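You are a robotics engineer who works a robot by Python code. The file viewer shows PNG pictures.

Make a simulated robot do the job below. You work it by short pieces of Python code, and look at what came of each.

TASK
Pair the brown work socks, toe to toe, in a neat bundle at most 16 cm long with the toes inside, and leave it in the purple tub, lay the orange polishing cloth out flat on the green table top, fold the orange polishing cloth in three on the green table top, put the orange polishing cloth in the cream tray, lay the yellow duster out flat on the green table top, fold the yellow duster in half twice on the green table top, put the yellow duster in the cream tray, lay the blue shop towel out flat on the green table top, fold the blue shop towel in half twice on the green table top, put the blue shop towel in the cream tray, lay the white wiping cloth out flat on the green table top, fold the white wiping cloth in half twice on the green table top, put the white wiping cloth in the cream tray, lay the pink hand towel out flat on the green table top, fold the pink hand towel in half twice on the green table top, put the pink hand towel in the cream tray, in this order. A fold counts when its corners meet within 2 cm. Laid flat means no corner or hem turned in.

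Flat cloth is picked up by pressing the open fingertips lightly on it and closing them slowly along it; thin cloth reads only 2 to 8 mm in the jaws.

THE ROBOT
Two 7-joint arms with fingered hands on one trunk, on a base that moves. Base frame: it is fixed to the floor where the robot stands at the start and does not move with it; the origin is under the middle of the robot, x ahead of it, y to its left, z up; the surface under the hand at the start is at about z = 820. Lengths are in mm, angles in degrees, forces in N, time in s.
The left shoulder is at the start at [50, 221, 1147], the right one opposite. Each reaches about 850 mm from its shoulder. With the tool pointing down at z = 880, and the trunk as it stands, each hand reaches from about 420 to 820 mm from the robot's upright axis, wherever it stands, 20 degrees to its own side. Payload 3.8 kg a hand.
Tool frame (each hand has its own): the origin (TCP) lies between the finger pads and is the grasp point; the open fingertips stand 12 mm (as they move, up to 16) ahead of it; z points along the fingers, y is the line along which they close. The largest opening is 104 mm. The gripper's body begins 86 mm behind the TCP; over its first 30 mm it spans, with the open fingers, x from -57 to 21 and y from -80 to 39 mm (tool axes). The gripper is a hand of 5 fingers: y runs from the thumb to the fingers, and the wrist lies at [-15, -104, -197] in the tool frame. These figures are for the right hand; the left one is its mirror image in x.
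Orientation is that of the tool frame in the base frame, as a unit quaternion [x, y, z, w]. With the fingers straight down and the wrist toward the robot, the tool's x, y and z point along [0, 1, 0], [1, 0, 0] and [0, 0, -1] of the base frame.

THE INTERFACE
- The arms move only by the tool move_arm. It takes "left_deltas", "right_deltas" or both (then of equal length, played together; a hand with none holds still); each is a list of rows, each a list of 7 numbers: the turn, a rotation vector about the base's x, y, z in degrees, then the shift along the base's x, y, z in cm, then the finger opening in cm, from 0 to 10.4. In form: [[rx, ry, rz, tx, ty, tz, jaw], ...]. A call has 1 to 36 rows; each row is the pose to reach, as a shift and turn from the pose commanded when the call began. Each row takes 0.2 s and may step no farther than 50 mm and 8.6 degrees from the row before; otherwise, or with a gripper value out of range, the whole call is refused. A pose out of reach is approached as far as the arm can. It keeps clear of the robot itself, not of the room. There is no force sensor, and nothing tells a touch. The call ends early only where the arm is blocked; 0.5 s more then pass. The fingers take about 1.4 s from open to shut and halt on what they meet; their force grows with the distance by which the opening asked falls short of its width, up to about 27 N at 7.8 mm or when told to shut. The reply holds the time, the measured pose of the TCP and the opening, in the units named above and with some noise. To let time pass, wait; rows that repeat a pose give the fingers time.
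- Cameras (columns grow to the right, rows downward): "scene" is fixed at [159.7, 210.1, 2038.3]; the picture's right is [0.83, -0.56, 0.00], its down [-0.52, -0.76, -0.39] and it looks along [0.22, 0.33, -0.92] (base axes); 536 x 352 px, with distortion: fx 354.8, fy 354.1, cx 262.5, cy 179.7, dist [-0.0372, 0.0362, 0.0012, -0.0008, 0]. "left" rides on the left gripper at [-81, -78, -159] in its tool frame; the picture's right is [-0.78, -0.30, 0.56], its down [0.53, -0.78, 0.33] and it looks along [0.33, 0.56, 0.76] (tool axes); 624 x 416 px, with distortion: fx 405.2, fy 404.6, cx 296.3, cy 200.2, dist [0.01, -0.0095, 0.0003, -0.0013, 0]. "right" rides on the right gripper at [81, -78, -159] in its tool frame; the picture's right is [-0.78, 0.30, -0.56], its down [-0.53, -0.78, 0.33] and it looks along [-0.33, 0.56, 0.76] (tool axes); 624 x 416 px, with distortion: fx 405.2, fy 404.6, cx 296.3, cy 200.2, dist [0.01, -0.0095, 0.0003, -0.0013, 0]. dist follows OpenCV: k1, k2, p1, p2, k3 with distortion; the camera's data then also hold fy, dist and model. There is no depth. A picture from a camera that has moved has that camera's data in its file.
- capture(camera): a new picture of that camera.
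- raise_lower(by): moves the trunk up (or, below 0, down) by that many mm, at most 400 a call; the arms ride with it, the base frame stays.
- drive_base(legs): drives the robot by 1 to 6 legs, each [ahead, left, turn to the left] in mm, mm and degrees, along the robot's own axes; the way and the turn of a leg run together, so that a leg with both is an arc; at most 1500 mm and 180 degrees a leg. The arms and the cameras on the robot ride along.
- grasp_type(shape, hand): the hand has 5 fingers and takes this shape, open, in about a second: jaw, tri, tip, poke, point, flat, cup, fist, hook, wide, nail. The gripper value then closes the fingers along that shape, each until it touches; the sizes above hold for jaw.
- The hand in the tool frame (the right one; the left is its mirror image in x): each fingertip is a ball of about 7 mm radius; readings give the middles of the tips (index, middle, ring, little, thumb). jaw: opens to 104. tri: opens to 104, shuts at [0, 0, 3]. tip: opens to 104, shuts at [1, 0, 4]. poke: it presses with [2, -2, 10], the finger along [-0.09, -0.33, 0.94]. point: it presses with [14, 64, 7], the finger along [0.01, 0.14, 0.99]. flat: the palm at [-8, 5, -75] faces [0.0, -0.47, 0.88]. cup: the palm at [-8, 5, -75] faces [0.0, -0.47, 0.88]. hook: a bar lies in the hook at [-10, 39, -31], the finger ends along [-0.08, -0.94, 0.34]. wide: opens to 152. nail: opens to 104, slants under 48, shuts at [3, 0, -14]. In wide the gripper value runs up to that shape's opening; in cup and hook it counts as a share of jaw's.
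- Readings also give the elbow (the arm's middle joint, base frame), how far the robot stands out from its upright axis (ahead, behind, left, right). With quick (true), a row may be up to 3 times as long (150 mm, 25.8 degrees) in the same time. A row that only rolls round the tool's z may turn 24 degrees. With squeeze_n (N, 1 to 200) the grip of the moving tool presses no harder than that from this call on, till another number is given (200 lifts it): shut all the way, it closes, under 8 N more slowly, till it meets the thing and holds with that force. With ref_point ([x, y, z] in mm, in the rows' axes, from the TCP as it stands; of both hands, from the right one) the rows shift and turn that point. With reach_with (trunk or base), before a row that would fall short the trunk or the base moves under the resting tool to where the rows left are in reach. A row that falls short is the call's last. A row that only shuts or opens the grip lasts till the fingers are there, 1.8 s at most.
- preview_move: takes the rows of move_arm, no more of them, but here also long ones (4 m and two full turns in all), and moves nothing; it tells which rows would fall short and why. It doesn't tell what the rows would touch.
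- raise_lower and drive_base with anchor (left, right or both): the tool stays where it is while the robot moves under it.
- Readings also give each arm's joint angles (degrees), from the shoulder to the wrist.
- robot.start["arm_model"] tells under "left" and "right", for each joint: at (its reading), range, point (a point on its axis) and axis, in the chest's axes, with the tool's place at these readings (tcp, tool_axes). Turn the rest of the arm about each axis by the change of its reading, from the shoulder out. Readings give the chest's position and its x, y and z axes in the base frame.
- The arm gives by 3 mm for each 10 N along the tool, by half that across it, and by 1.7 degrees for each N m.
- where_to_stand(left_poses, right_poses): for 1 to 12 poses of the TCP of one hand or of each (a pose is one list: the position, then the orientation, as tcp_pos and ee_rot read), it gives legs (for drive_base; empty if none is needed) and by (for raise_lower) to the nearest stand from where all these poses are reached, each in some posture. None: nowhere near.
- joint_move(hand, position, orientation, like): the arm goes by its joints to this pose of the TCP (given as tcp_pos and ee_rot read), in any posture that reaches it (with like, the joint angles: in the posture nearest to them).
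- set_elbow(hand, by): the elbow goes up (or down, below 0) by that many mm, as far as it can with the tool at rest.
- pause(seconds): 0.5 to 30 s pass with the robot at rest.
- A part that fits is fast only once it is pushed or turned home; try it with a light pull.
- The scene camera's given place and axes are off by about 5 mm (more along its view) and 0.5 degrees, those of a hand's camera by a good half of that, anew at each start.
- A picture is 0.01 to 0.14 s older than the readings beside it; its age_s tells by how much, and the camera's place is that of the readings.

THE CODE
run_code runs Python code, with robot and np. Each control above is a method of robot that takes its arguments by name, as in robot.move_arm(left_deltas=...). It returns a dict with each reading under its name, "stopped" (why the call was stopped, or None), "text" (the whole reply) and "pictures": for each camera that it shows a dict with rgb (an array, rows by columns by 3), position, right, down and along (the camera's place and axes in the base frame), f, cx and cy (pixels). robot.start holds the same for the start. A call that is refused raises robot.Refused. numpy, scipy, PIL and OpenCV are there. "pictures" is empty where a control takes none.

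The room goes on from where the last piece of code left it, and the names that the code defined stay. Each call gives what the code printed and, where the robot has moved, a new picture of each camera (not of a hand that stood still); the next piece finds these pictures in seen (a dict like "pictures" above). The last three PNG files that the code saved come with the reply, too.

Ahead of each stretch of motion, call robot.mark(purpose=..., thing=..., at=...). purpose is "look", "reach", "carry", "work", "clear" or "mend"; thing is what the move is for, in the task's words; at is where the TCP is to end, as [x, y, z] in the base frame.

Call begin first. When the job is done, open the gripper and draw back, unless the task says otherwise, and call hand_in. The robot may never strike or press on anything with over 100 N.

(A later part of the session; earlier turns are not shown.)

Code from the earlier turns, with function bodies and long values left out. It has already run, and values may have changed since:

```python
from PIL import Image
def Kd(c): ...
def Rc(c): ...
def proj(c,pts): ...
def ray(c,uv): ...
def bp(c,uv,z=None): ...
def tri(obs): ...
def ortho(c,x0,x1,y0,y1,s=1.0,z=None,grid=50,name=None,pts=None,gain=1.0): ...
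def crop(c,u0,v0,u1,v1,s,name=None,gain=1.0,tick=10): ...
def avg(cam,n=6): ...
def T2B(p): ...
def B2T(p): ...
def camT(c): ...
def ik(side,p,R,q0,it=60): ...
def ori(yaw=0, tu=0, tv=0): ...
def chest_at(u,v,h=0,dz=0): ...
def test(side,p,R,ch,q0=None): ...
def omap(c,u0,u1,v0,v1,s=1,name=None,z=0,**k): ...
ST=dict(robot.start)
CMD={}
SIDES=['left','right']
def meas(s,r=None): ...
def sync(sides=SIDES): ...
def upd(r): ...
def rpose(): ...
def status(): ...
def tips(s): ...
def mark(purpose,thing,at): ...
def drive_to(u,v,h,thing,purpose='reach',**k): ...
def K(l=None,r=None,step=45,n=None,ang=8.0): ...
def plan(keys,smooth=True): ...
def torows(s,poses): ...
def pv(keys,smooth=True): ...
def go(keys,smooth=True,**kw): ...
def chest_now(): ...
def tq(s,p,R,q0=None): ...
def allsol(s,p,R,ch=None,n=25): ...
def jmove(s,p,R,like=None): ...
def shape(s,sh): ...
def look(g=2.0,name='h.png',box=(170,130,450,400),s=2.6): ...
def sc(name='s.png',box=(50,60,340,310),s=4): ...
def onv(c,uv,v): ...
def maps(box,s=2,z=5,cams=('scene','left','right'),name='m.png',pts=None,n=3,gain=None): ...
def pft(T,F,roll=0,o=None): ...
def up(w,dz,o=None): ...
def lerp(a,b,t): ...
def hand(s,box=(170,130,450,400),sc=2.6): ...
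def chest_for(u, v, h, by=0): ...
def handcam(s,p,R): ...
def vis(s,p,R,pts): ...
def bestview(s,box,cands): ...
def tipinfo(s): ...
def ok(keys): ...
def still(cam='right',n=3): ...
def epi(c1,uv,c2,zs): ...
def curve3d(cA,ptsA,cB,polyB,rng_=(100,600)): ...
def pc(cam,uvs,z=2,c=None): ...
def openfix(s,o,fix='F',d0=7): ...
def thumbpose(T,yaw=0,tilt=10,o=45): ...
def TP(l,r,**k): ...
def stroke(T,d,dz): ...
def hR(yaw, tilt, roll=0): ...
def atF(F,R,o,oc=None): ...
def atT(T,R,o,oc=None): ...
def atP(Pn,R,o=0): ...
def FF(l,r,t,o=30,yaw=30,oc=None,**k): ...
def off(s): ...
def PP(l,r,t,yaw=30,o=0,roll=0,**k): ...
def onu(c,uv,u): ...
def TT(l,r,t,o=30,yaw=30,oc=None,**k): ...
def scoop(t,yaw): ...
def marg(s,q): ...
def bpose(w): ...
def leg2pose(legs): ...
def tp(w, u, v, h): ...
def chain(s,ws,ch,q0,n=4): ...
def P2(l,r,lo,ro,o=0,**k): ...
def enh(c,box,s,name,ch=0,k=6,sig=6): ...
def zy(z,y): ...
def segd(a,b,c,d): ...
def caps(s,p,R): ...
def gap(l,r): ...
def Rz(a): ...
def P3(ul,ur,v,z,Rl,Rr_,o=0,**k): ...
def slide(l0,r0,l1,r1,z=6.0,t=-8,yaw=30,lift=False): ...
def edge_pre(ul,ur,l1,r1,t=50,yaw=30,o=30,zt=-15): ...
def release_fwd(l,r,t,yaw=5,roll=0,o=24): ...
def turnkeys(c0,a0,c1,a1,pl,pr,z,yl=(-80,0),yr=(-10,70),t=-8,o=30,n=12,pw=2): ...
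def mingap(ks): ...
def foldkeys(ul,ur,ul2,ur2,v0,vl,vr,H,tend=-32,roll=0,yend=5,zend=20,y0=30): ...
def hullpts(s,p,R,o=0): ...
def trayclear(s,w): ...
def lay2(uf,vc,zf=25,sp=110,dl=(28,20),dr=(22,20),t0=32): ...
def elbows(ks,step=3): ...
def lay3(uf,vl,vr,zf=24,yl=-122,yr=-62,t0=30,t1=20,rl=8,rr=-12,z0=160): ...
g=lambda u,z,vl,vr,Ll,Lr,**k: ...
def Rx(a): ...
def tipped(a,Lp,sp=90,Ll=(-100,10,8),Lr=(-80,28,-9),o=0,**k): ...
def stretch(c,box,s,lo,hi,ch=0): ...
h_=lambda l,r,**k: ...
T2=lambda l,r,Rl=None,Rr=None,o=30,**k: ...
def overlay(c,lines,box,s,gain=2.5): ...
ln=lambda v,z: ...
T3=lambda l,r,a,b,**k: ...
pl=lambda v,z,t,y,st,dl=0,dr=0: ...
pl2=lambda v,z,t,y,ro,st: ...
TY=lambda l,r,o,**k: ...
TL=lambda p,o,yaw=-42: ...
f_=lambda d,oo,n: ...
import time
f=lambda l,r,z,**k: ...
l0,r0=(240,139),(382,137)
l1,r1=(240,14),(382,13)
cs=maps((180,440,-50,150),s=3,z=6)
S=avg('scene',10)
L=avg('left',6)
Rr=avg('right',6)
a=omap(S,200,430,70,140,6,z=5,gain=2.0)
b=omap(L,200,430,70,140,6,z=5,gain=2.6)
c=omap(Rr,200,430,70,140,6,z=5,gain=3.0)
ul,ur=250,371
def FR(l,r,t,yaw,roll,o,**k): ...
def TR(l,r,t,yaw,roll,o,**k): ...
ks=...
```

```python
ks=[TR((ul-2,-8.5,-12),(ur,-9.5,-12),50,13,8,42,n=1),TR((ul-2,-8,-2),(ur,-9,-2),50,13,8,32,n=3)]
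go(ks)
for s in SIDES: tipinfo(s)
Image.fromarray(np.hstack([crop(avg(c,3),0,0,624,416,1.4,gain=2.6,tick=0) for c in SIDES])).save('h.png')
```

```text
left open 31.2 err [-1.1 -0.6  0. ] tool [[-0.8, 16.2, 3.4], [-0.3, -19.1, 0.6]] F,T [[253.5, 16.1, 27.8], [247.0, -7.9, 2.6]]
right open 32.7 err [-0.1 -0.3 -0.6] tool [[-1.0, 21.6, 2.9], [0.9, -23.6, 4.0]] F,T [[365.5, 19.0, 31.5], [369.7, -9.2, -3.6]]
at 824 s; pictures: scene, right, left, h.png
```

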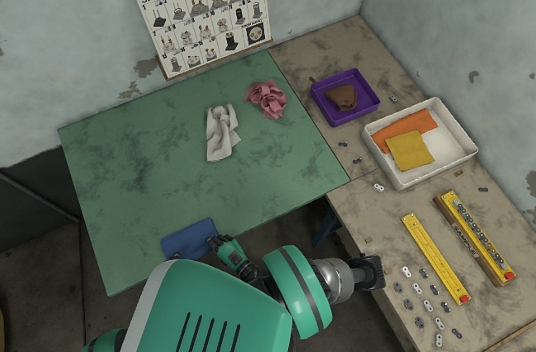

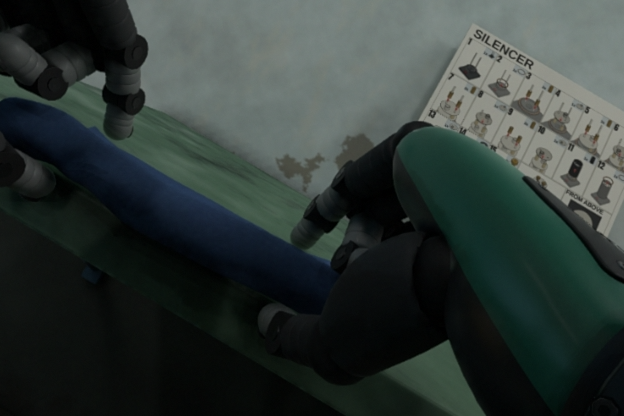

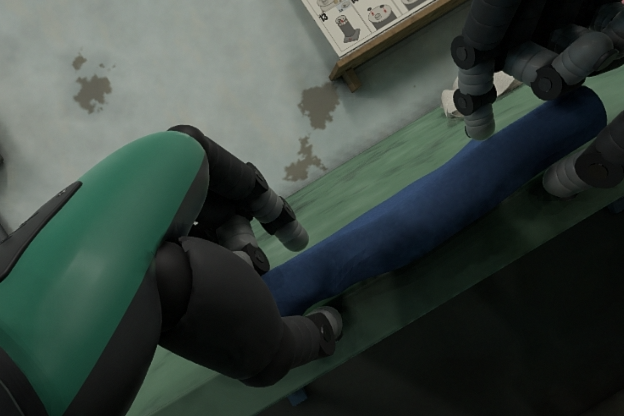

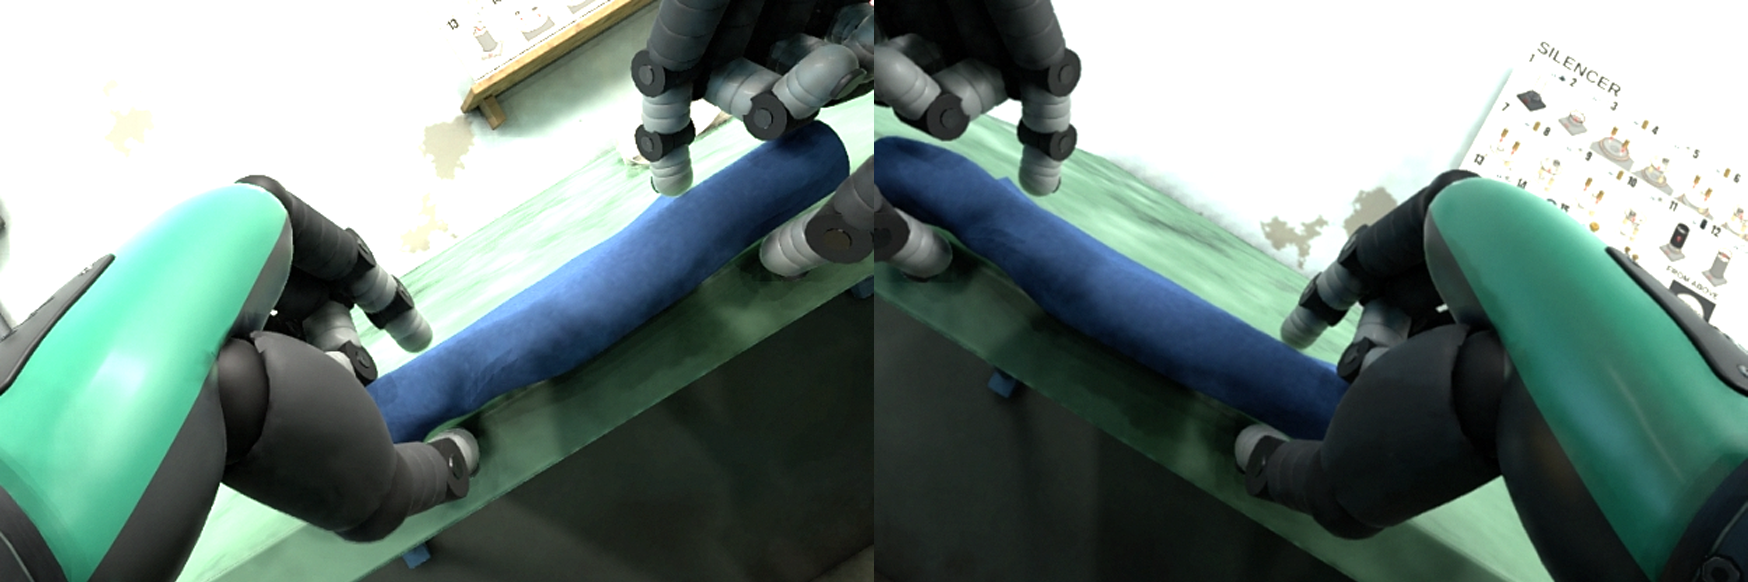

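```python
S=avg('scene',8);L=avg('left',4);Rr=avg('right',4)
Image.fromarray(omap(S,180,440,-50,150,4,z=6,gain=1.6)).save('m.png')
us=np.arange(215,410,10.)
lines=[([(u,0,0) for u in us],(255,0,0)),([(u,-25,14) for u in us],(255,255,0)),([(u,-10,8) for u in us],(255,0,255))]
Image.fromarray(np.vstack([overlay(L,lines,(230,60,624,380),2.6,gain=3),overlay(Rr,lines,(0,60,394,380),2.6,gain=3.5)])).save('h.png')
print(camT(L)['position'].round(),camT(Rr)['position'].round())
```

```text
[ 267. -185.   65.] [ 354. -183.   66.]
at 824 s; pictures: m.png, h.png
```

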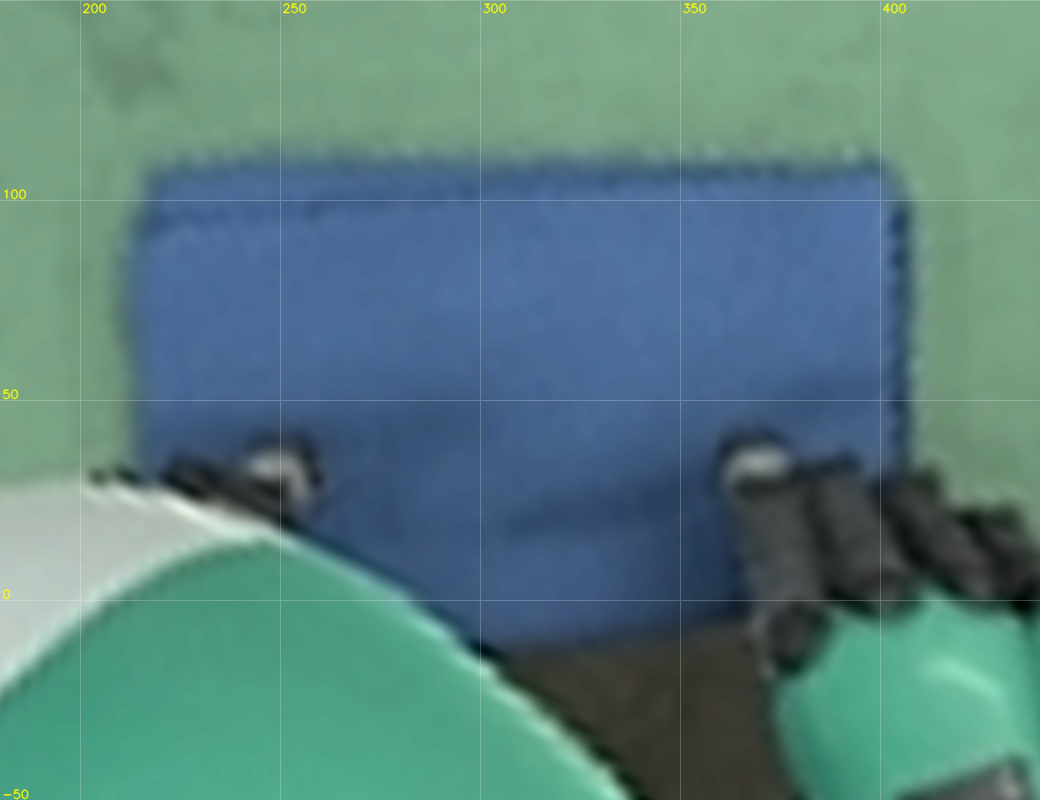

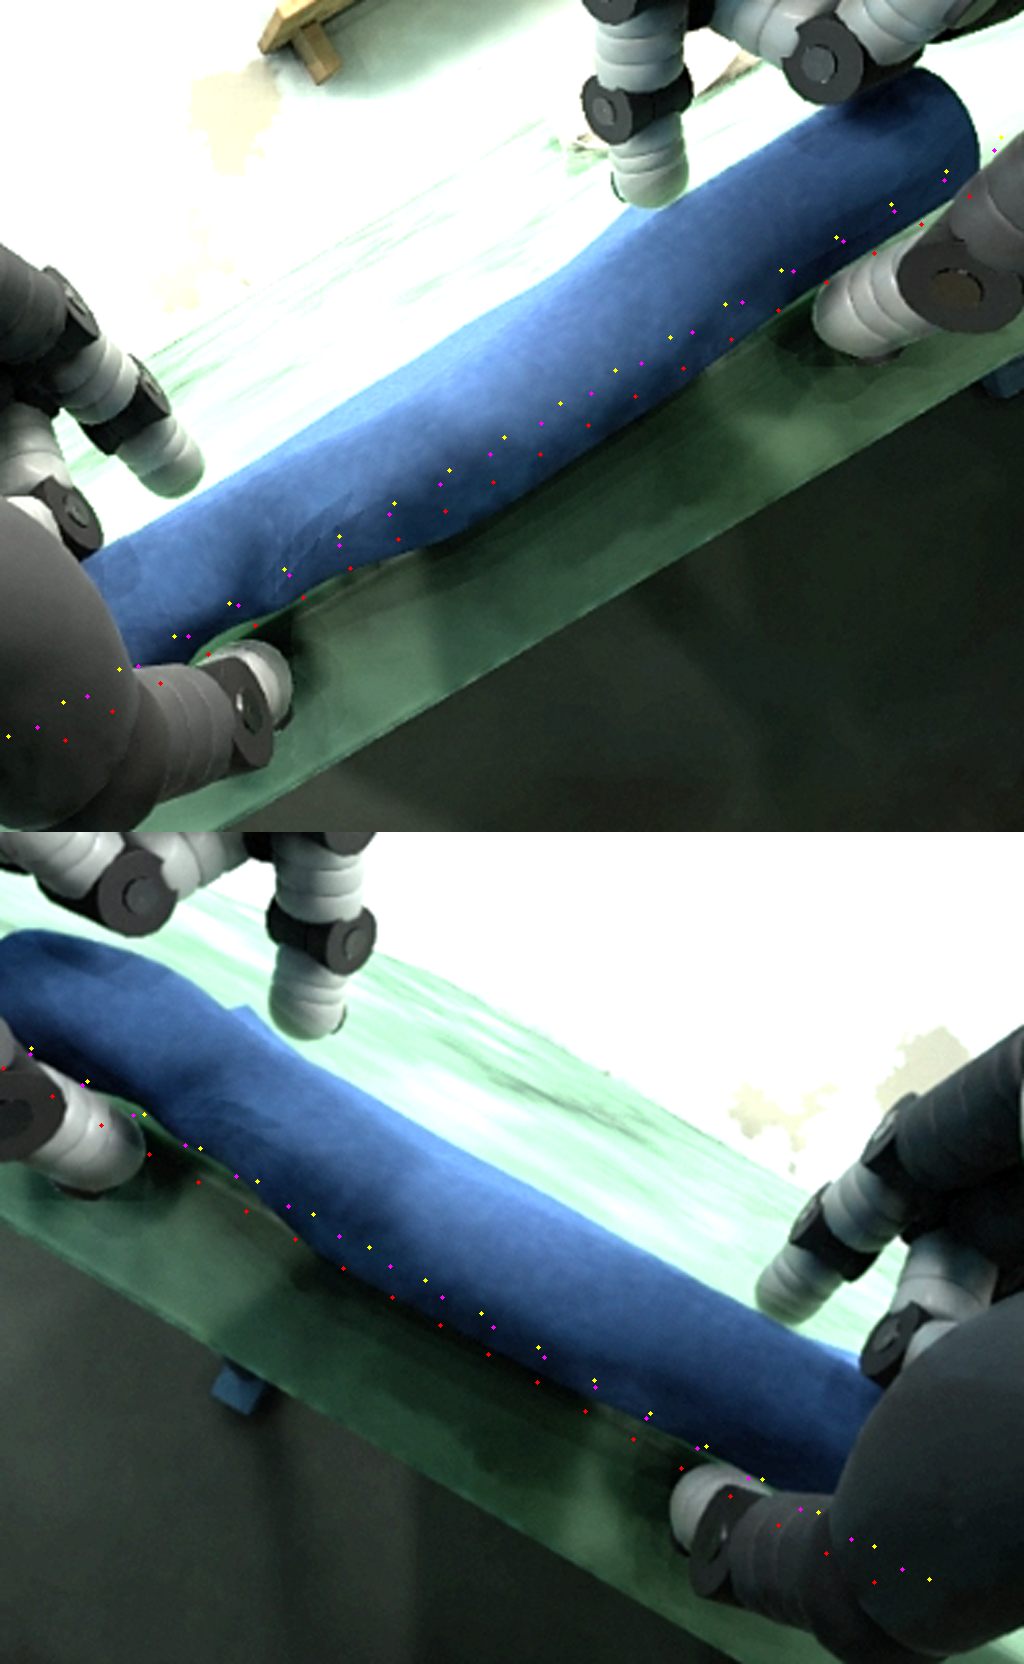

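```python
def onu(c,uv,u):
    c=camT(c); d=ray(c,uv); t=(u-c['position'][0])/d[:,0]; return c['position']+d*t[:,None]
px=lambda x,y:(230+x/2.6-.5,60+y/2.6-.5)
print(onu(L,[px(*p) for p in [(915,68),(945,82),(968,115),(979,150),(976,175),(950,195)]],401).round())
# silhouettes top/bottom at given u
for (x,y) in [(130,545),(200,505),(330,430),(480,330),(600,245),(700,175)]:
    print('top',onv(L,[px(x,y)],0).round(),onv(L,[px(x,y)],8).round())
for (x,y) in [(200,655),(280,605),(420,550),(560,465),(700,370),(820,285)]:
    print('bot',onv(L,[px(x,y)],-8).round(),onv(L,[px(x,y)],2).round())
r=upd(robot.capture(camera='scene')) if False else None
for t in (58,65,72):
    k=[TR((ul-2,-8,-2),(ur,-9,-2),t,13,8,30)]
    print(t,ok(k),mingap(k),tq('left',*k[0]['left'][:2])[:3],tq('right',*k[0]['right'][:2])[:3])
print(robot.start['arm_model']['left'])
```

```text
[[401.  -8.  27.]
 [401. -12.  23.]
 [401. -13.  17.]
 [401. -12.  10.]
 [401.  -9.   6.]
 [401.  -1.   2.]]
top [[243.   0.  25.]] [[242.   8.  23.]]
top [[258.   0.  24.]] [[257.   8.  22.]]
top [[285.   0.  24.]] [[285.   8.  22.]]
top [[317.   0.  25.]] [[319.   8.  23.]]
top [[343.   0.  27.]] [[346.   8.  26.]]
top [[364.   0.  29.]] [[368.   8.  27.]]
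bot [[245.  -8.   3.]] [[243.   2.  -0.]]
bot [[261.  -8.   4.]] [[261.   2.   0.]]
bot [[287.  -8.  -1.]] [[288.   2.  -4.]]
bot [[315.  -8.  -1.]] [[318.   2.  -4.]]
bot [[344.  -8.   1.]] [[348.   2.  -3.]]
bot [[369.  -8.   3.]] [[375.   2.  -1.]]
58 True ((41, 'cam', 'cam'), 0) (array([   2.,   49.,  -77.,  113., -100.,  -64.,  126.]), np.float64(0.0), np.float64(0.0)) (array([   0.,   50.,  -74.,  113., -102.,  -63.,  127.]), np.float64(0.0), np.float64(0.0))
["left hand would fall short: row 2 (row 2: the arm would meet the robot's body; short by 4.0 mm and 9.0 degrees; the last pose is in reach with the trunk moved by -50.0 mm", "right hand would fall short: row 2 (row 2: the arm would meet the robot's body; short by 3.0 mm and 8.0 degrees; the last pose is in reach with the trunk moved by -50.0 m"]
65 False ((41, 'cam', 'cam'), 0) (array([   5.,   47.,  -81.,  107., -107.,  -71.,  130.]), np.float64(0.0), np.float64(0.0)) (array([   4.,   48.,  -80.,  107., -108.,  -70.,  132.]), np.float64(0.0), np.float64(0.0))
["left hand would fall short: row 2, 3 (row 2: the arm would meet the robot's body; short by 4.0 mm and 9.0 degrees; the last pose is in reach with the trunk moved by -100.", "right hand would fall short: row 2, 3 (row 2: the arm would meet the robot's body; short by 3.0 mm and 8.0 degrees; the last pose is in reach with the trunk moved by -100"]
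72 False ((41, 'cam', 'cam'), 0) (array([   8.,   44.,  -85.,  100., -112.,  -78.,  134.]), np.float64(0.0), np.float64(0.0)) (array([   7.,   45.,  -84.,  100., -113.,  -78.,  135.]), np.float64(0.0), np.float64(0.0))
{'at': [-3.67, 48.28, 63.29, 127.81, 72.34, -110.43, -0.74], 'range': [[-66.0, 170.0], [-23.0, 147.0], [-147.0, 147.0], [2.0, 144.0], [-164.0, 164.0], [-115.0, 115.0], [-172.0, 172.0]], 'point': [[39.7, 151.9, 0.2], [39.7, 221.0, 0.3], [36.0, 286.4, -57.9], [41.9, 456.5, -174.8], [93.2, 486.0, -83.2], [185.5, 488.7, 119.8], [224.5, 488.7, 80.9]], 'axis': [[0.0, -1.0, -0.0001], [0.998, 0.0, -0.0637], [0.0424, -0.7465, 0.664], [0.8701, -0.299, -0.3918], [-0.4139, -0.0119, -0.9102], [0.009, -0.9999, 0.009], [-0.7085, 0.0, 0.7058]], 'slides': [False, False, False, False, False, False, False], 'tcp': [316.8, 473.7, -60.8], 'tool_axes': [[0.0001, 1.0, 0.0002], [0.99, -0.0001, 0.1411], [0.1411, 0.0002, -0.99]]}
at 824 s; pictures: scene
```

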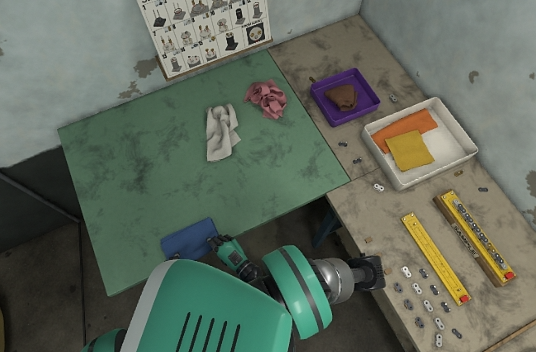

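```python
ks=[TR((ul-2,-8,0),(ur,-8.5,0),56,13,8,24,n=2),TR((ul-2,-7,3),(ur,-7,3),56,13,8,10,n=2),PP((ul,-2,10),(ur-1,-2,10),56,yaw=13,roll=8,n=1)]
print(ok(ks))
go(ks,squeeze_n=8)
go([PP((ul,-2,10),(ur-1,-2,10),56,yaw=13,roll=8,n=1)])
time.sleep(0.8)
for s in SIDES: tipinfo(s)
Image.fromarray(np.hstack([crop(avg(c,3),0,0,624,416,1.4,gain=2.6,tick=0) for c in SIDES])).save('h.png')
Image.fromarray(omap(avg('scene',8),180,440,-50,150,4,z=6,gain=1.6)).save('m.png')
```

```text
["left hand would fall short: row 4, 5 (row 4: the arm would meet the robot's body; short by 4.0 mm and 0.0 degrees; the last pose is in reach with the trunk moved by -50.0"]
False
left open 12.0 err [1.  2.2 3.5] tool [[-0.7, 9.1, 1.9], [-0.7, -12.0, 2.2]] F,T [[252.3, 3.8, 21.9], [249.7, -7.6, 4.3]]
right open 11.6 err [0.2 1.3 2.6] tool [[0.9, 9.3, 3.1], [-0.8, -12.9, 2.1]] F,T [[368.4, 3.8, 20.6], [373.0, -8.5, 2.6]]
at 826 s; pictures: scene, right, left, h.png, m.png
```

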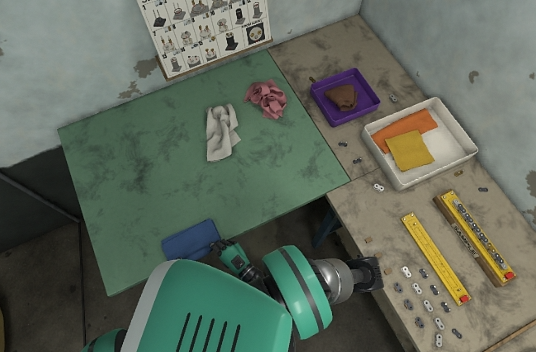

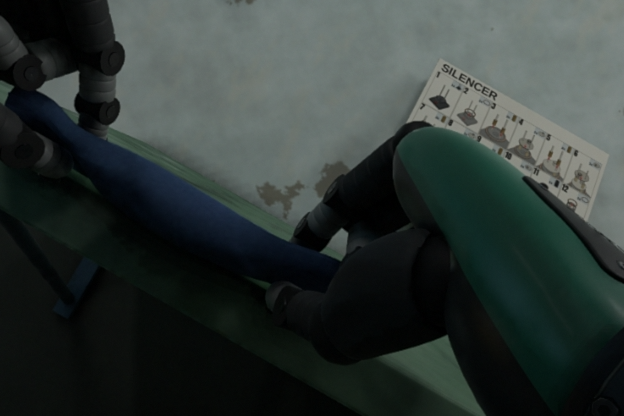

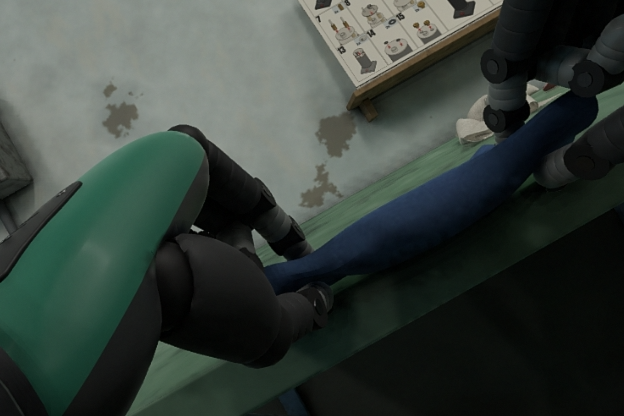

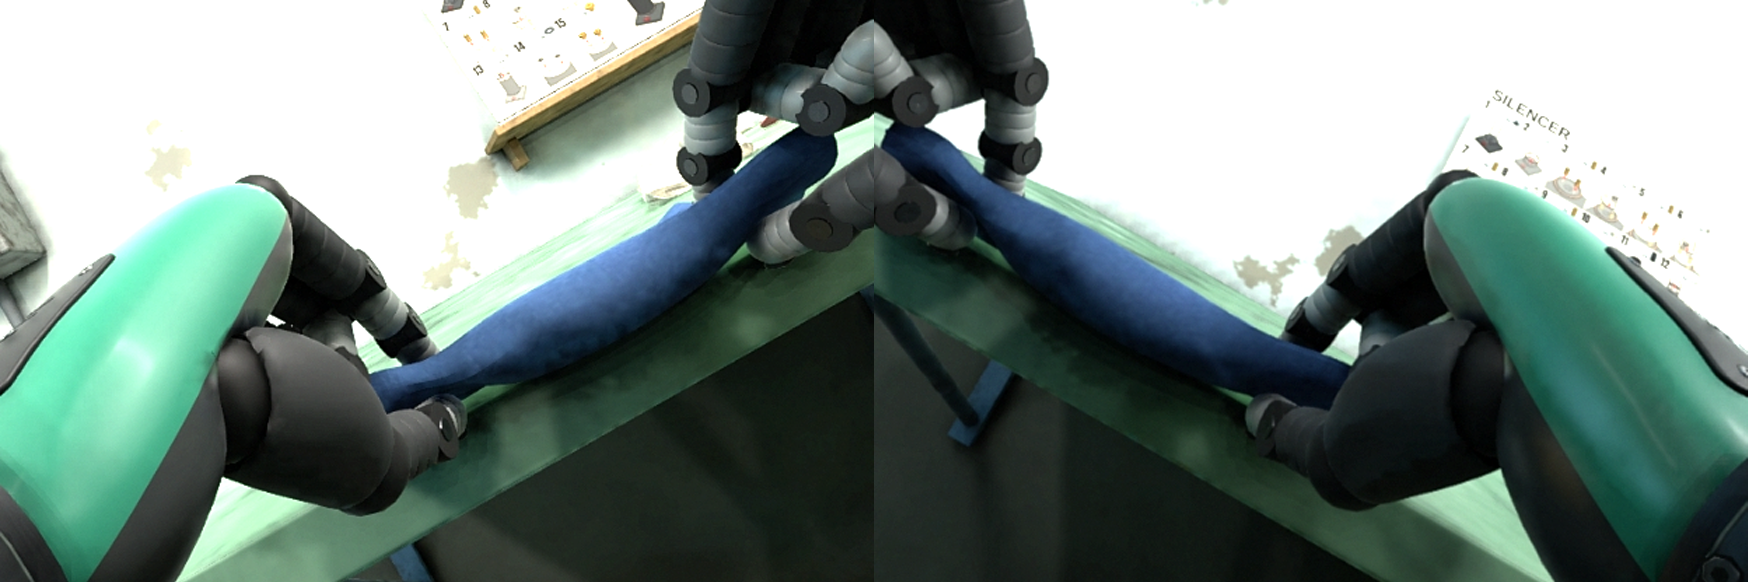

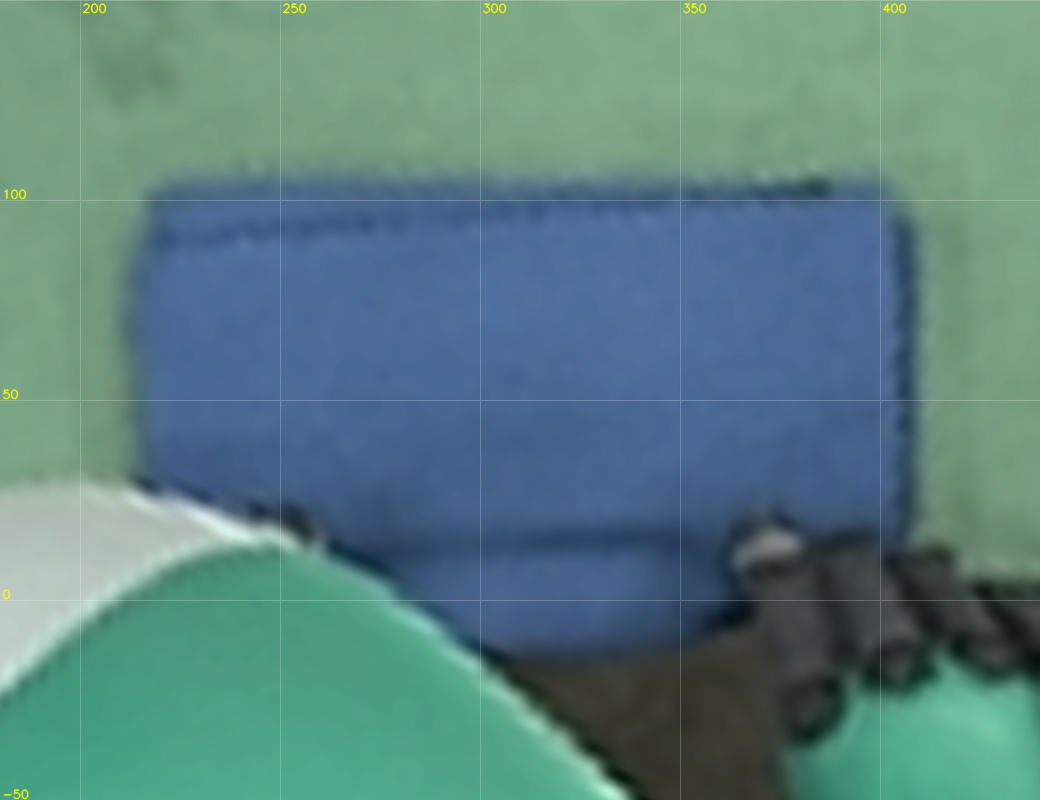

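```python
def hk(v,z,Ll,Lr,a=ul,b=ur-1,**k): return K(l=atP((a,v,z),hR(*Ll)),r=atP((b,v,z),hR(*Lr)),**k)
mark('carry','blue shop towel',(370,205,208))
ks=[hk(10,36,(-13,49,8),(13,50,-8),n=3),hk(45,78,(-12,34,8),(12,42,-6),a=ul-1,step=22),hk(92,120,(-10,20,7),(10,35,-3),a=ul-1,step=25),hk(150,168,(-8,11,5),(8,32,0),a=ul-2,step=28),hk(205,208,(-7,10,4),(7,32,1),a=ul-2,step=22)]
print(mingap(ks)); assert ok(ks)
go(ks)
time.sleep(1)
for s in SIDES: tipinfo(s)
Image.fromarray(np.hstack([crop(avg(c,3),0,0,624,416,1.4,gain=2.2,tick=0) for c in SIDES])).save('h.png')
sc('s.png',(110,130,260,280),6);
```

```text
((17, 'cam', 'cam'), 8)
left open 5.8 err [0.3 3.4 3.9] tool [[-1.4, 9.4, 3.5], [0.5, -11.0, 2.9]] F,T [[250.8, 217.4, 213.4], [246.5, 197.6, 210.5]]
right open 11.6 err [-0.2  1.8  0.7] tool [[0.9, 9.3, 3.1], [1.0, -12.8, 1.6]] F,T [[368.0, 214.4, 213.9], [370.1, 195.0, 203.5]]
at 831 s; pictures: scene, right, left, h.png, s.png
```

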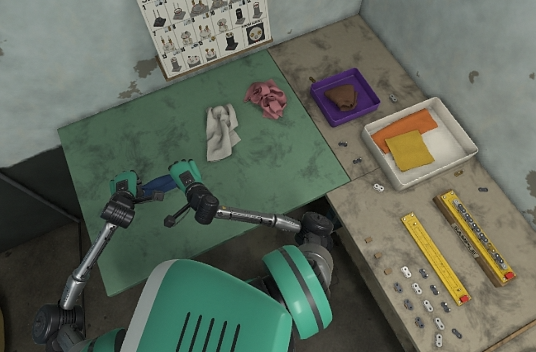

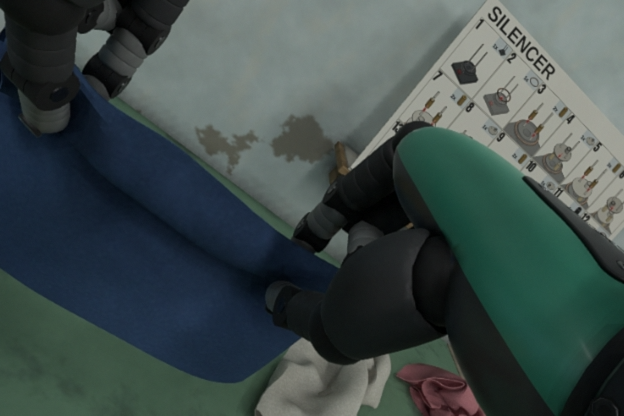

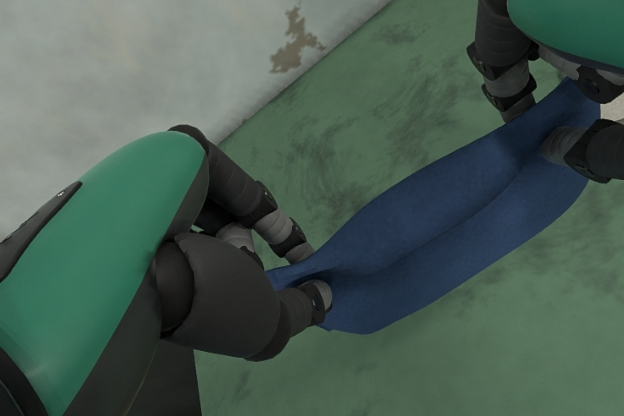

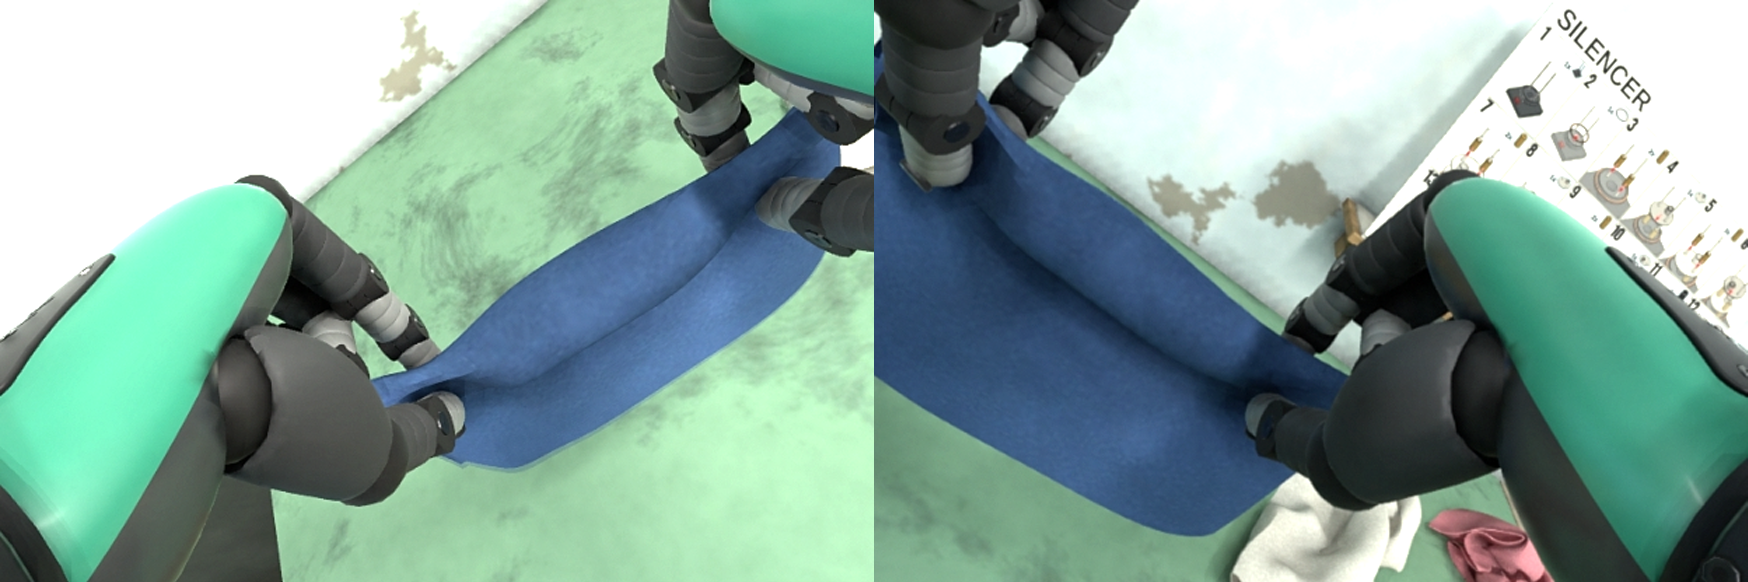

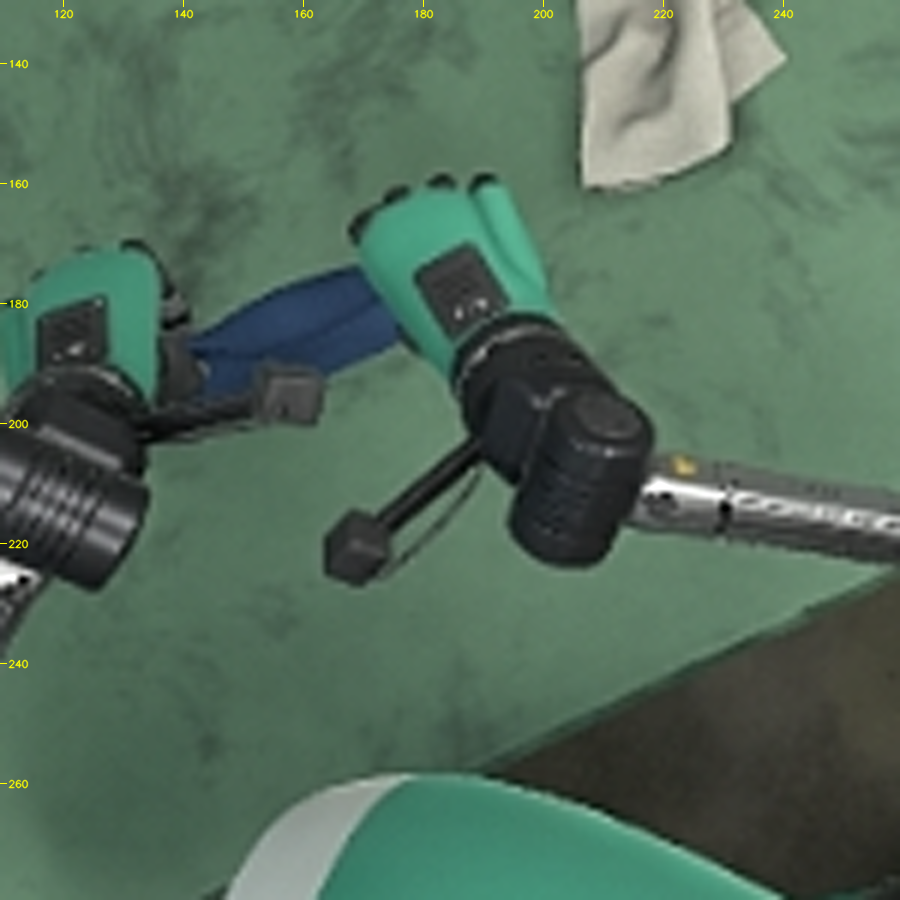

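```python
sync()
for s in SIDES: CMD[s][2]=0.
L=avg('left',4);Rr=avg('right',4)
print(camT(L)['position'].round(),camT(Rr)['position'].round())
for z in (95,105,115):
    print(z,'R',pc('right',[(0,268),(100,322),(190,373),(235,382),(270,360),(298,338)],z,Rr).tolist())
    print(z,'L',pc('left',[(315,324),(332,331),(365,334),(410,315),(480,272),(560,220),(585,190)],z,L).tolist())
Image.fromarray(np.vstack([crop(L,250,60,624,360,2.8,gain=3,tick=20),crop(Rr,0,100,374,400,2.8,gain=3.5,tick=20)])).save('h.png')
```

```text
[305.  95. 363.] [305.  45. 305.]
95 R [[254.5, 229.7], [316.2, 232.2], [380.9, 233.3], [414.1, 245.7], [440.3, 282.1], [467.0, 324.6]]
95 L [[197.4, 251.7], [208.1, 238.9], [230.1, 223.1], [264.6, 217.2], [318.6, 216.2], [376.4, 216.8], [400.0, 224.4]]
105 R [[256.9, 220.9], [315.7, 223.4], [377.3, 224.4], [408.9, 236.2], [433.9, 270.8], [459.3, 311.4]]
105 L [[201.5, 245.8], [211.7, 233.6], [232.9, 218.3], [266.1, 212.6], [318.1, 211.7], [373.7, 212.2], [396.5, 219.5]]
115 R [[259.3, 212.2], [315.1, 214.5], [373.7, 215.5], [403.7, 226.7], [427.4, 259.6], [451.6, 298.1]]
115 L [[205.5, 239.9], [215.3, 228.2], [235.7, 213.5], [267.6, 208.0], [317.6, 207.1], [371.1, 207.7], [392.9, 214.7]]
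at 831 s; pictures: h.png
```

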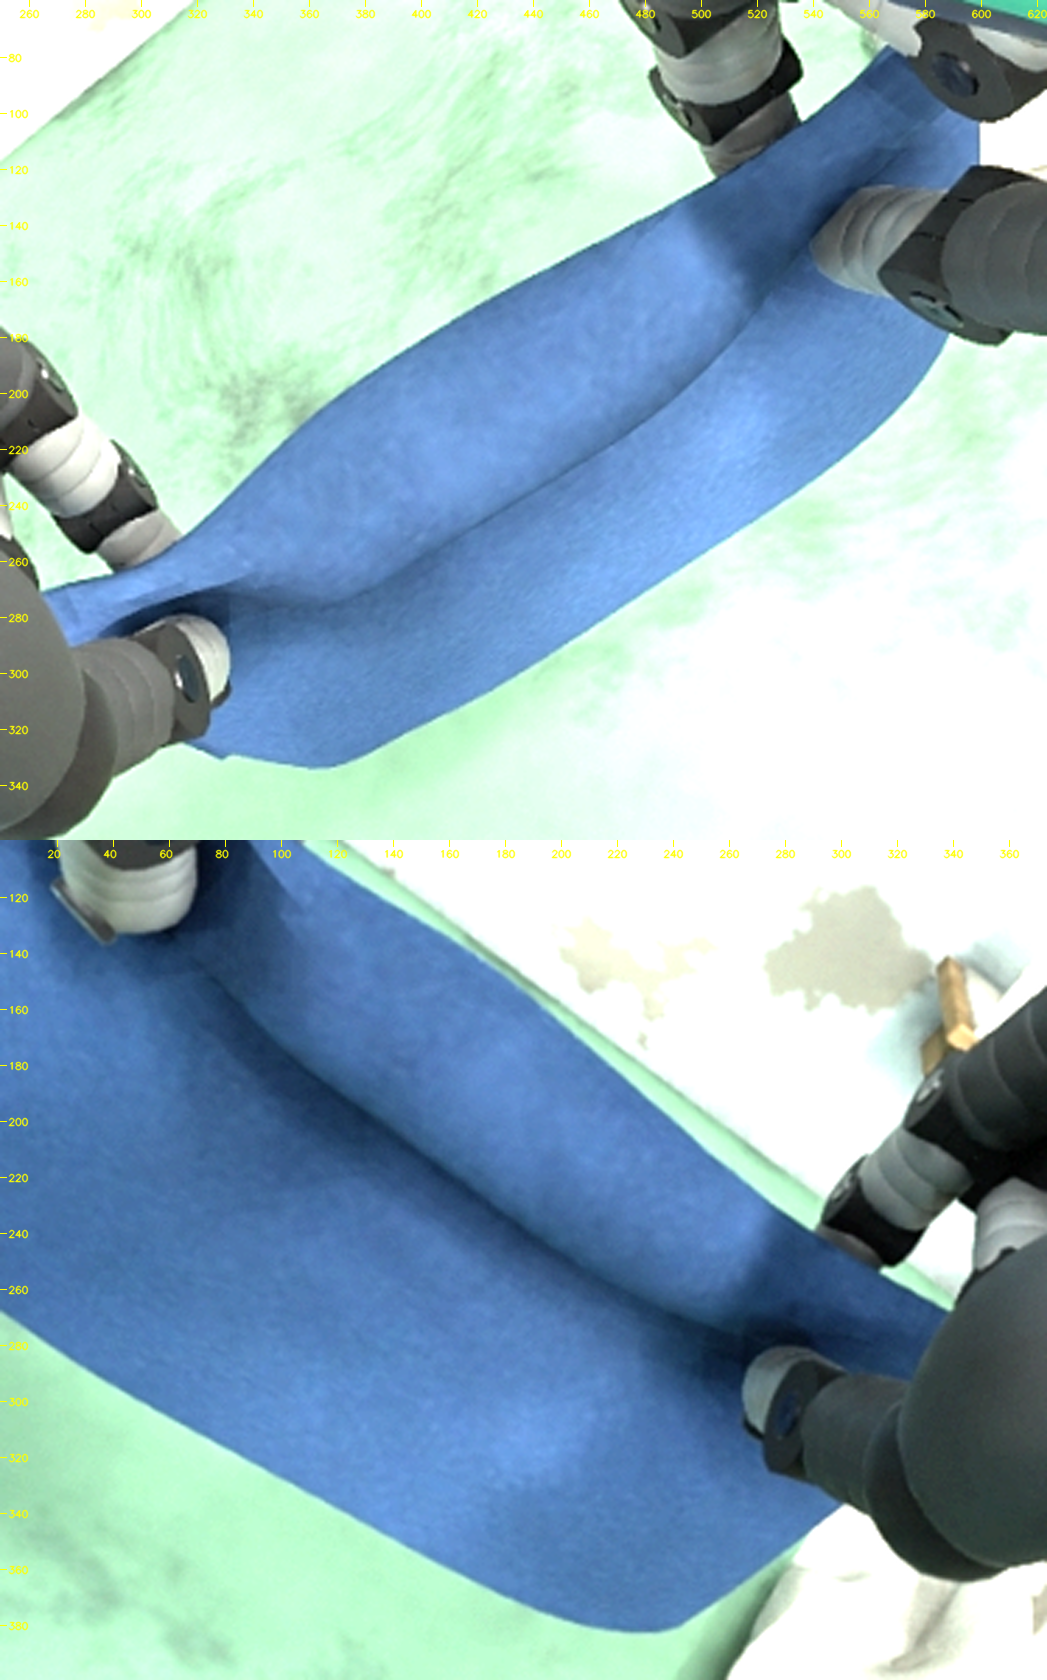

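```python
Ll,Lr=(-97,10,4),(-83,32,1)
for by in (80,25,0):
    ch=chest_for(591,-260,-80,by)
    for (u,z) in [(1250,205),(1310,205),(1310,150),(1310,118),(1280,85),(1215,30)]:
        l=atP((u,82,z),hR(*Ll));r=atP((u,-40,z),hR(*Lr))
        print(by,u,z,[(test(s,w[0],w[1],ch)[1:3],test(s,w[0],w[1],ch)[3][2],test(s,w[0],w[1],ch)[0][3]) for s,w in (('left',l),('right',r))],trayclear('left',l[:2]),trayclear('right',r[:2]))
ch=chest_for(307,-304,0,25)
print([test(s,*CMD[s][:2],ch,ST[s+'_joint angles']) for s in SIDES])
Image.fromarray(omap(avg('scene',8),1040,1420,-140,190,3,z=8,gain=1.1)).save('m.png')
```

```text
80 1250 205 [((np.float64(0.0), np.float64(0.0)), np.float64(285.0), np.float64(62.0)), ((np.float64(0.0), np.float64(0.0)), np.float64(286.0), np.float64(57.0))] (125, 2) (139, 3)
80 1310 205 [((np.float64(0.0), np.float64(0.0)), np.float64(374.0), np.float64(20.0)), ((np.float64(0.0), np.float64(0.0)), np.float64(338.0), np.float64(28.0))] (65, 2) (85, 8)
80 1310 150 [((np.float64(2.8), np.float64(0.2)), np.float64(381.0), np.float64(7.0)), ((np.float64(74.1), np.float64(4.9)), np.float64(346.0), np.float64(7.0))] (65, 2) (85, 8)
80 1310 118 [((np.float64(10.1), np.float64(0.4)), np.float64(356.0), np.float64(11.0)), ((np.float64(97.6), np.float64(6.0)), np.float64(349.0), np.float64(3.0))] (65, 2) (73, 3)
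80 1280 85 [((np.float64(0.0), np.float64(0.0)), np.float64(284.0), np.float64(35.0)), ((np.float64(39.0), np.float64(2.7)), np.float64(299.0), np.float64(15.0))] (50, 9) (56, 9)
80 1215 30 [((np.float64(0.0), np.float64(0.0)), np.float64(209.0), np.float64(60.0)), ((np.float64(0.0), np.float64(0.0)), np.float64(223.0), np.float64(40.0))] (11, 9) (13, 12)
25 1250 205 [((np.float64(0.0), np.float64(0.0)), np.float64(247.0), np.float64(68.0)), ((np.float64(0.0), np.float64(0.0)), np.float64(247.0), np.float64(66.0))] (125, 2) (139, 3)
25 1310 205 [((np.float64(0.0), np.float64(0.0)), np.float64(303.0), np.float64(38.0)), ((np.float64(0.0), np.float64(0.0)), np.float64(287.0), np.float64(44.0))] (65, 2) (85, 8)
25 1310 150 [((np.float64(0.0), np.float64(0.0)), np.float64(276.0), np.float64(38.0)), ((np.float64(0.0), np.float64(0.0)), np.float64(262.0), np.float64(40.0))] (65, 2) (85, 8)
25 1310 118 [((np.float64(0.0), np.float64(0.0)), np.float64(265.0), np.float64(37.0)), ((np.float64(0.0), np.float64(0.0)), np.float64(251.0), np.float64(36.0))] (65, 2) (73, 3)
25 1280 85 [((np.float64(0.0), np.float64(0.0)), np.float64(216.0), np.float64(52.0)), ((np.float64(0.0), np.float64(0.0)), np.float64(215.0), np.float64(46.0))] (50, 9) (56, 9)
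25 1215 30 [((np.float64(0.0), np.float64(0.0)), np.float64(154.0), np.float64(73.0)), ((np.float64(0.0), np.float64(0.0)), np.float64(158.0), np.float64(59.0))] (11, 9) (13, 12)
0 1250 205 [((np.float64(0.0), np.float64(0.0)), np.float64(233.0), np.float64(70.0)), ((np.float64(0.0), np.float64(0.0)), np.float64(232.0), np.float64(68.0))] (125, 2) (139, 3)
0 1310 205 [((np.float64(0.0), np.float64(0.0)), np.float64(282.0), np.float64(42.0)), ((np.float64(0.0), np.float64(0.0)), np.float64(269.0), np.float64(48.0))] (65, 2) (85, 8)
0 1310 150 [((np.float64(0.0), np.float64(0.0)), np.float64(251.0), np.float64(44.0)), ((np.float64(0.0), np.float64(0.0)), np.float64(240.0), np.float64(46.0))] (65, 2) (85, 8)
0 1310 118 [((np.float64(0.0), np.float64(0.0)), np.float64(237.0), np.float64(43.0)), ((np.float64(0.0), np.float64(0.0)), np.float64(226.0), np.float64(44.0))] (65, 2) (73, 3)
0 1280 85 [((np.float64(0.0), np.float64(0.0)), np.float64(192.0), np.float64(58.0)), ((np.float64(0.0), np.float64(0.0)), np.float64(191.0), np.float64(53.0))] (50, 9) (56, 9)
0 1215 30 [((np.float64(0.0), np.float64(0.0)), np.float64(132.0), np.float64(78.0)), ((np.float64(0.0), np.float64(0.0)), np.float64(133.0), np.float64(66.0))] (11, 9) (13, 12)
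[(array([ 76.,  41., -62., 121.,  43., -86.,  63.]), np.float64(0.0), np.float64(0.0), array([-87., -35., 284.])), (array([ 38.,  28., -40., 133.,  -3., -84.,  44.]), np.float64(0.0), np.float64(0.0), array([ 648., -103.,  136.]))]
at 831 s; pictures: m.png
```

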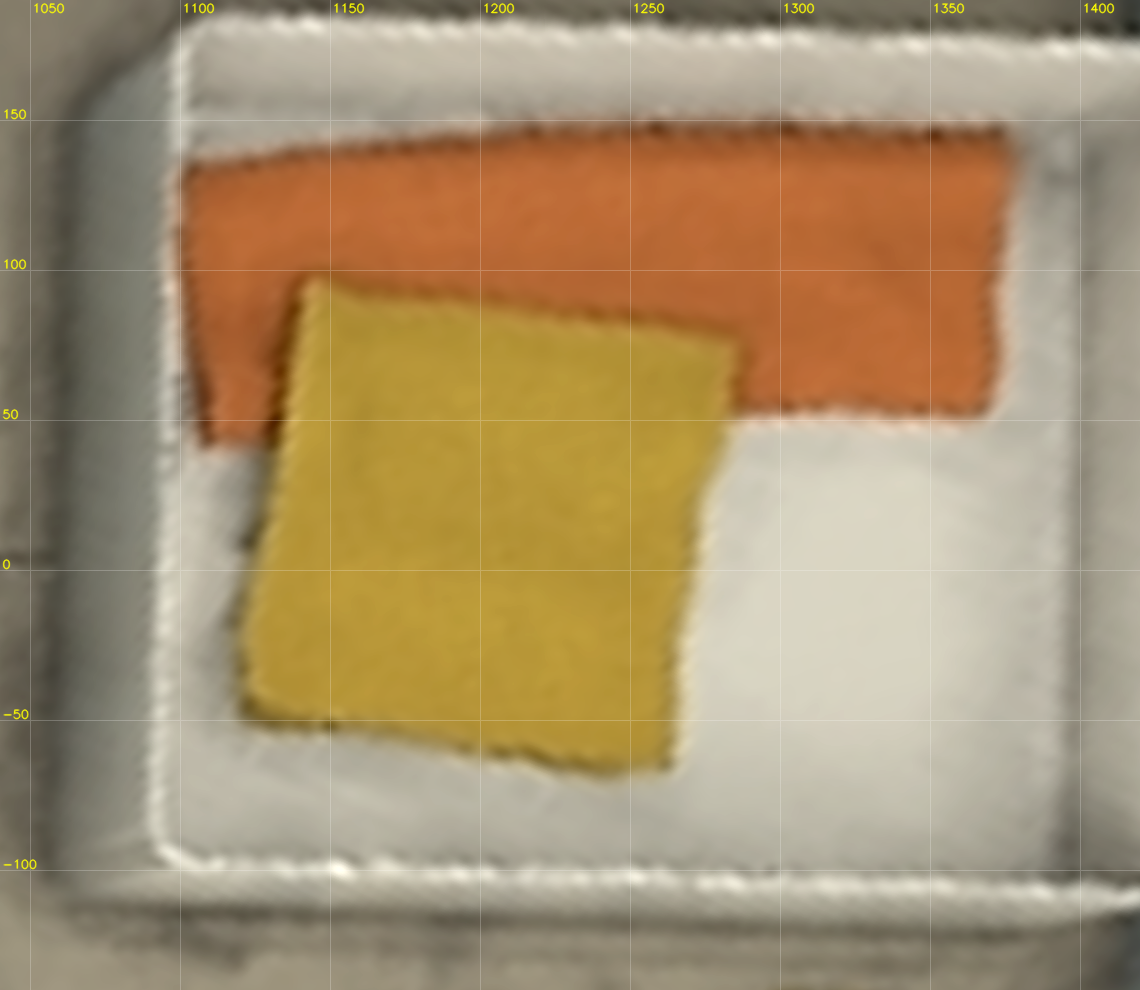

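```python
drive_to(591,-260,-80,'blue shop towel','carry')
for s in SIDES: CMD[s][2]=0.
status()
print(np.linalg.norm(CMD['left'][0]-CMD['right'][0]))
VL,VR=82,-40
mark('carry','blue shop towel',(1285,VR,208))
ks=[g(1285,208,VL,VR,Ll,Lr,step=28)]
print(mingap(ks),elbows(ks)); assert ok(ks)
go(ks)
mark('carry','blue shop towel',(1285,VR,153))
upd(robot.raise_lower(by=-55)); sync()
for s in SIDES: CMD[s][2]=0.
status()
Image.fromarray(np.hstack([crop(avg(c,3),0,0,624,416,1.4,gain=1.6,tick=0) for c in SIDES])).save('h.png')
sc('s.png',(350,80,500,210),6);
```

```text
t 835.1 robot uvh [ 587.8 -266.8  -81. ] chest [ 576. -265.  414.] pitch 3.5 out [544.0, 369.0, 432.0, 422.0]
left [1083.2 -123.8  215.5] err [0. 0. 0.] 0.0 open 6.2 tip q [ 51.  33. -48. 118.  27. -87.  51.] elb [760. 129. 252.]
right [1098.9 -242.8  212. ] err [0. 0. 0.] 0.0 open 11.1 tip q [ 30.  31. -44. 128.  -8. -73.  50.] elb [ 807. -590.  189.]
120.05307159752302
((25, 'cam', 'cam'), 10) {'left': [291, 313, 326, 341, 351], 'right': [182, 197, 243, 311, 341]}
t 840.0 robot uvh [ 587.8 -266.7  -81. ] chest [ 591. -263.  358.] pitch 6.4 out [779.0, 369.0, 373.0, 360.0]
left [1283.5   82.6  156.6] err [0. 0. 0.] 0.0 open 4.8 tip q [ 68.  19. -22.  53.  43. -64. -11.] elb [836.  90. 248.]
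right [1283.1  -41.2  157.7] err [0. 0. 0.] 0.0 open 11.1 tip q [ 63. -20. -37.  48. -32. -56.  56.] elb [ 880. -321.  224.]
at 842 s; pictures: scene, right, left, h.png, s.png
```

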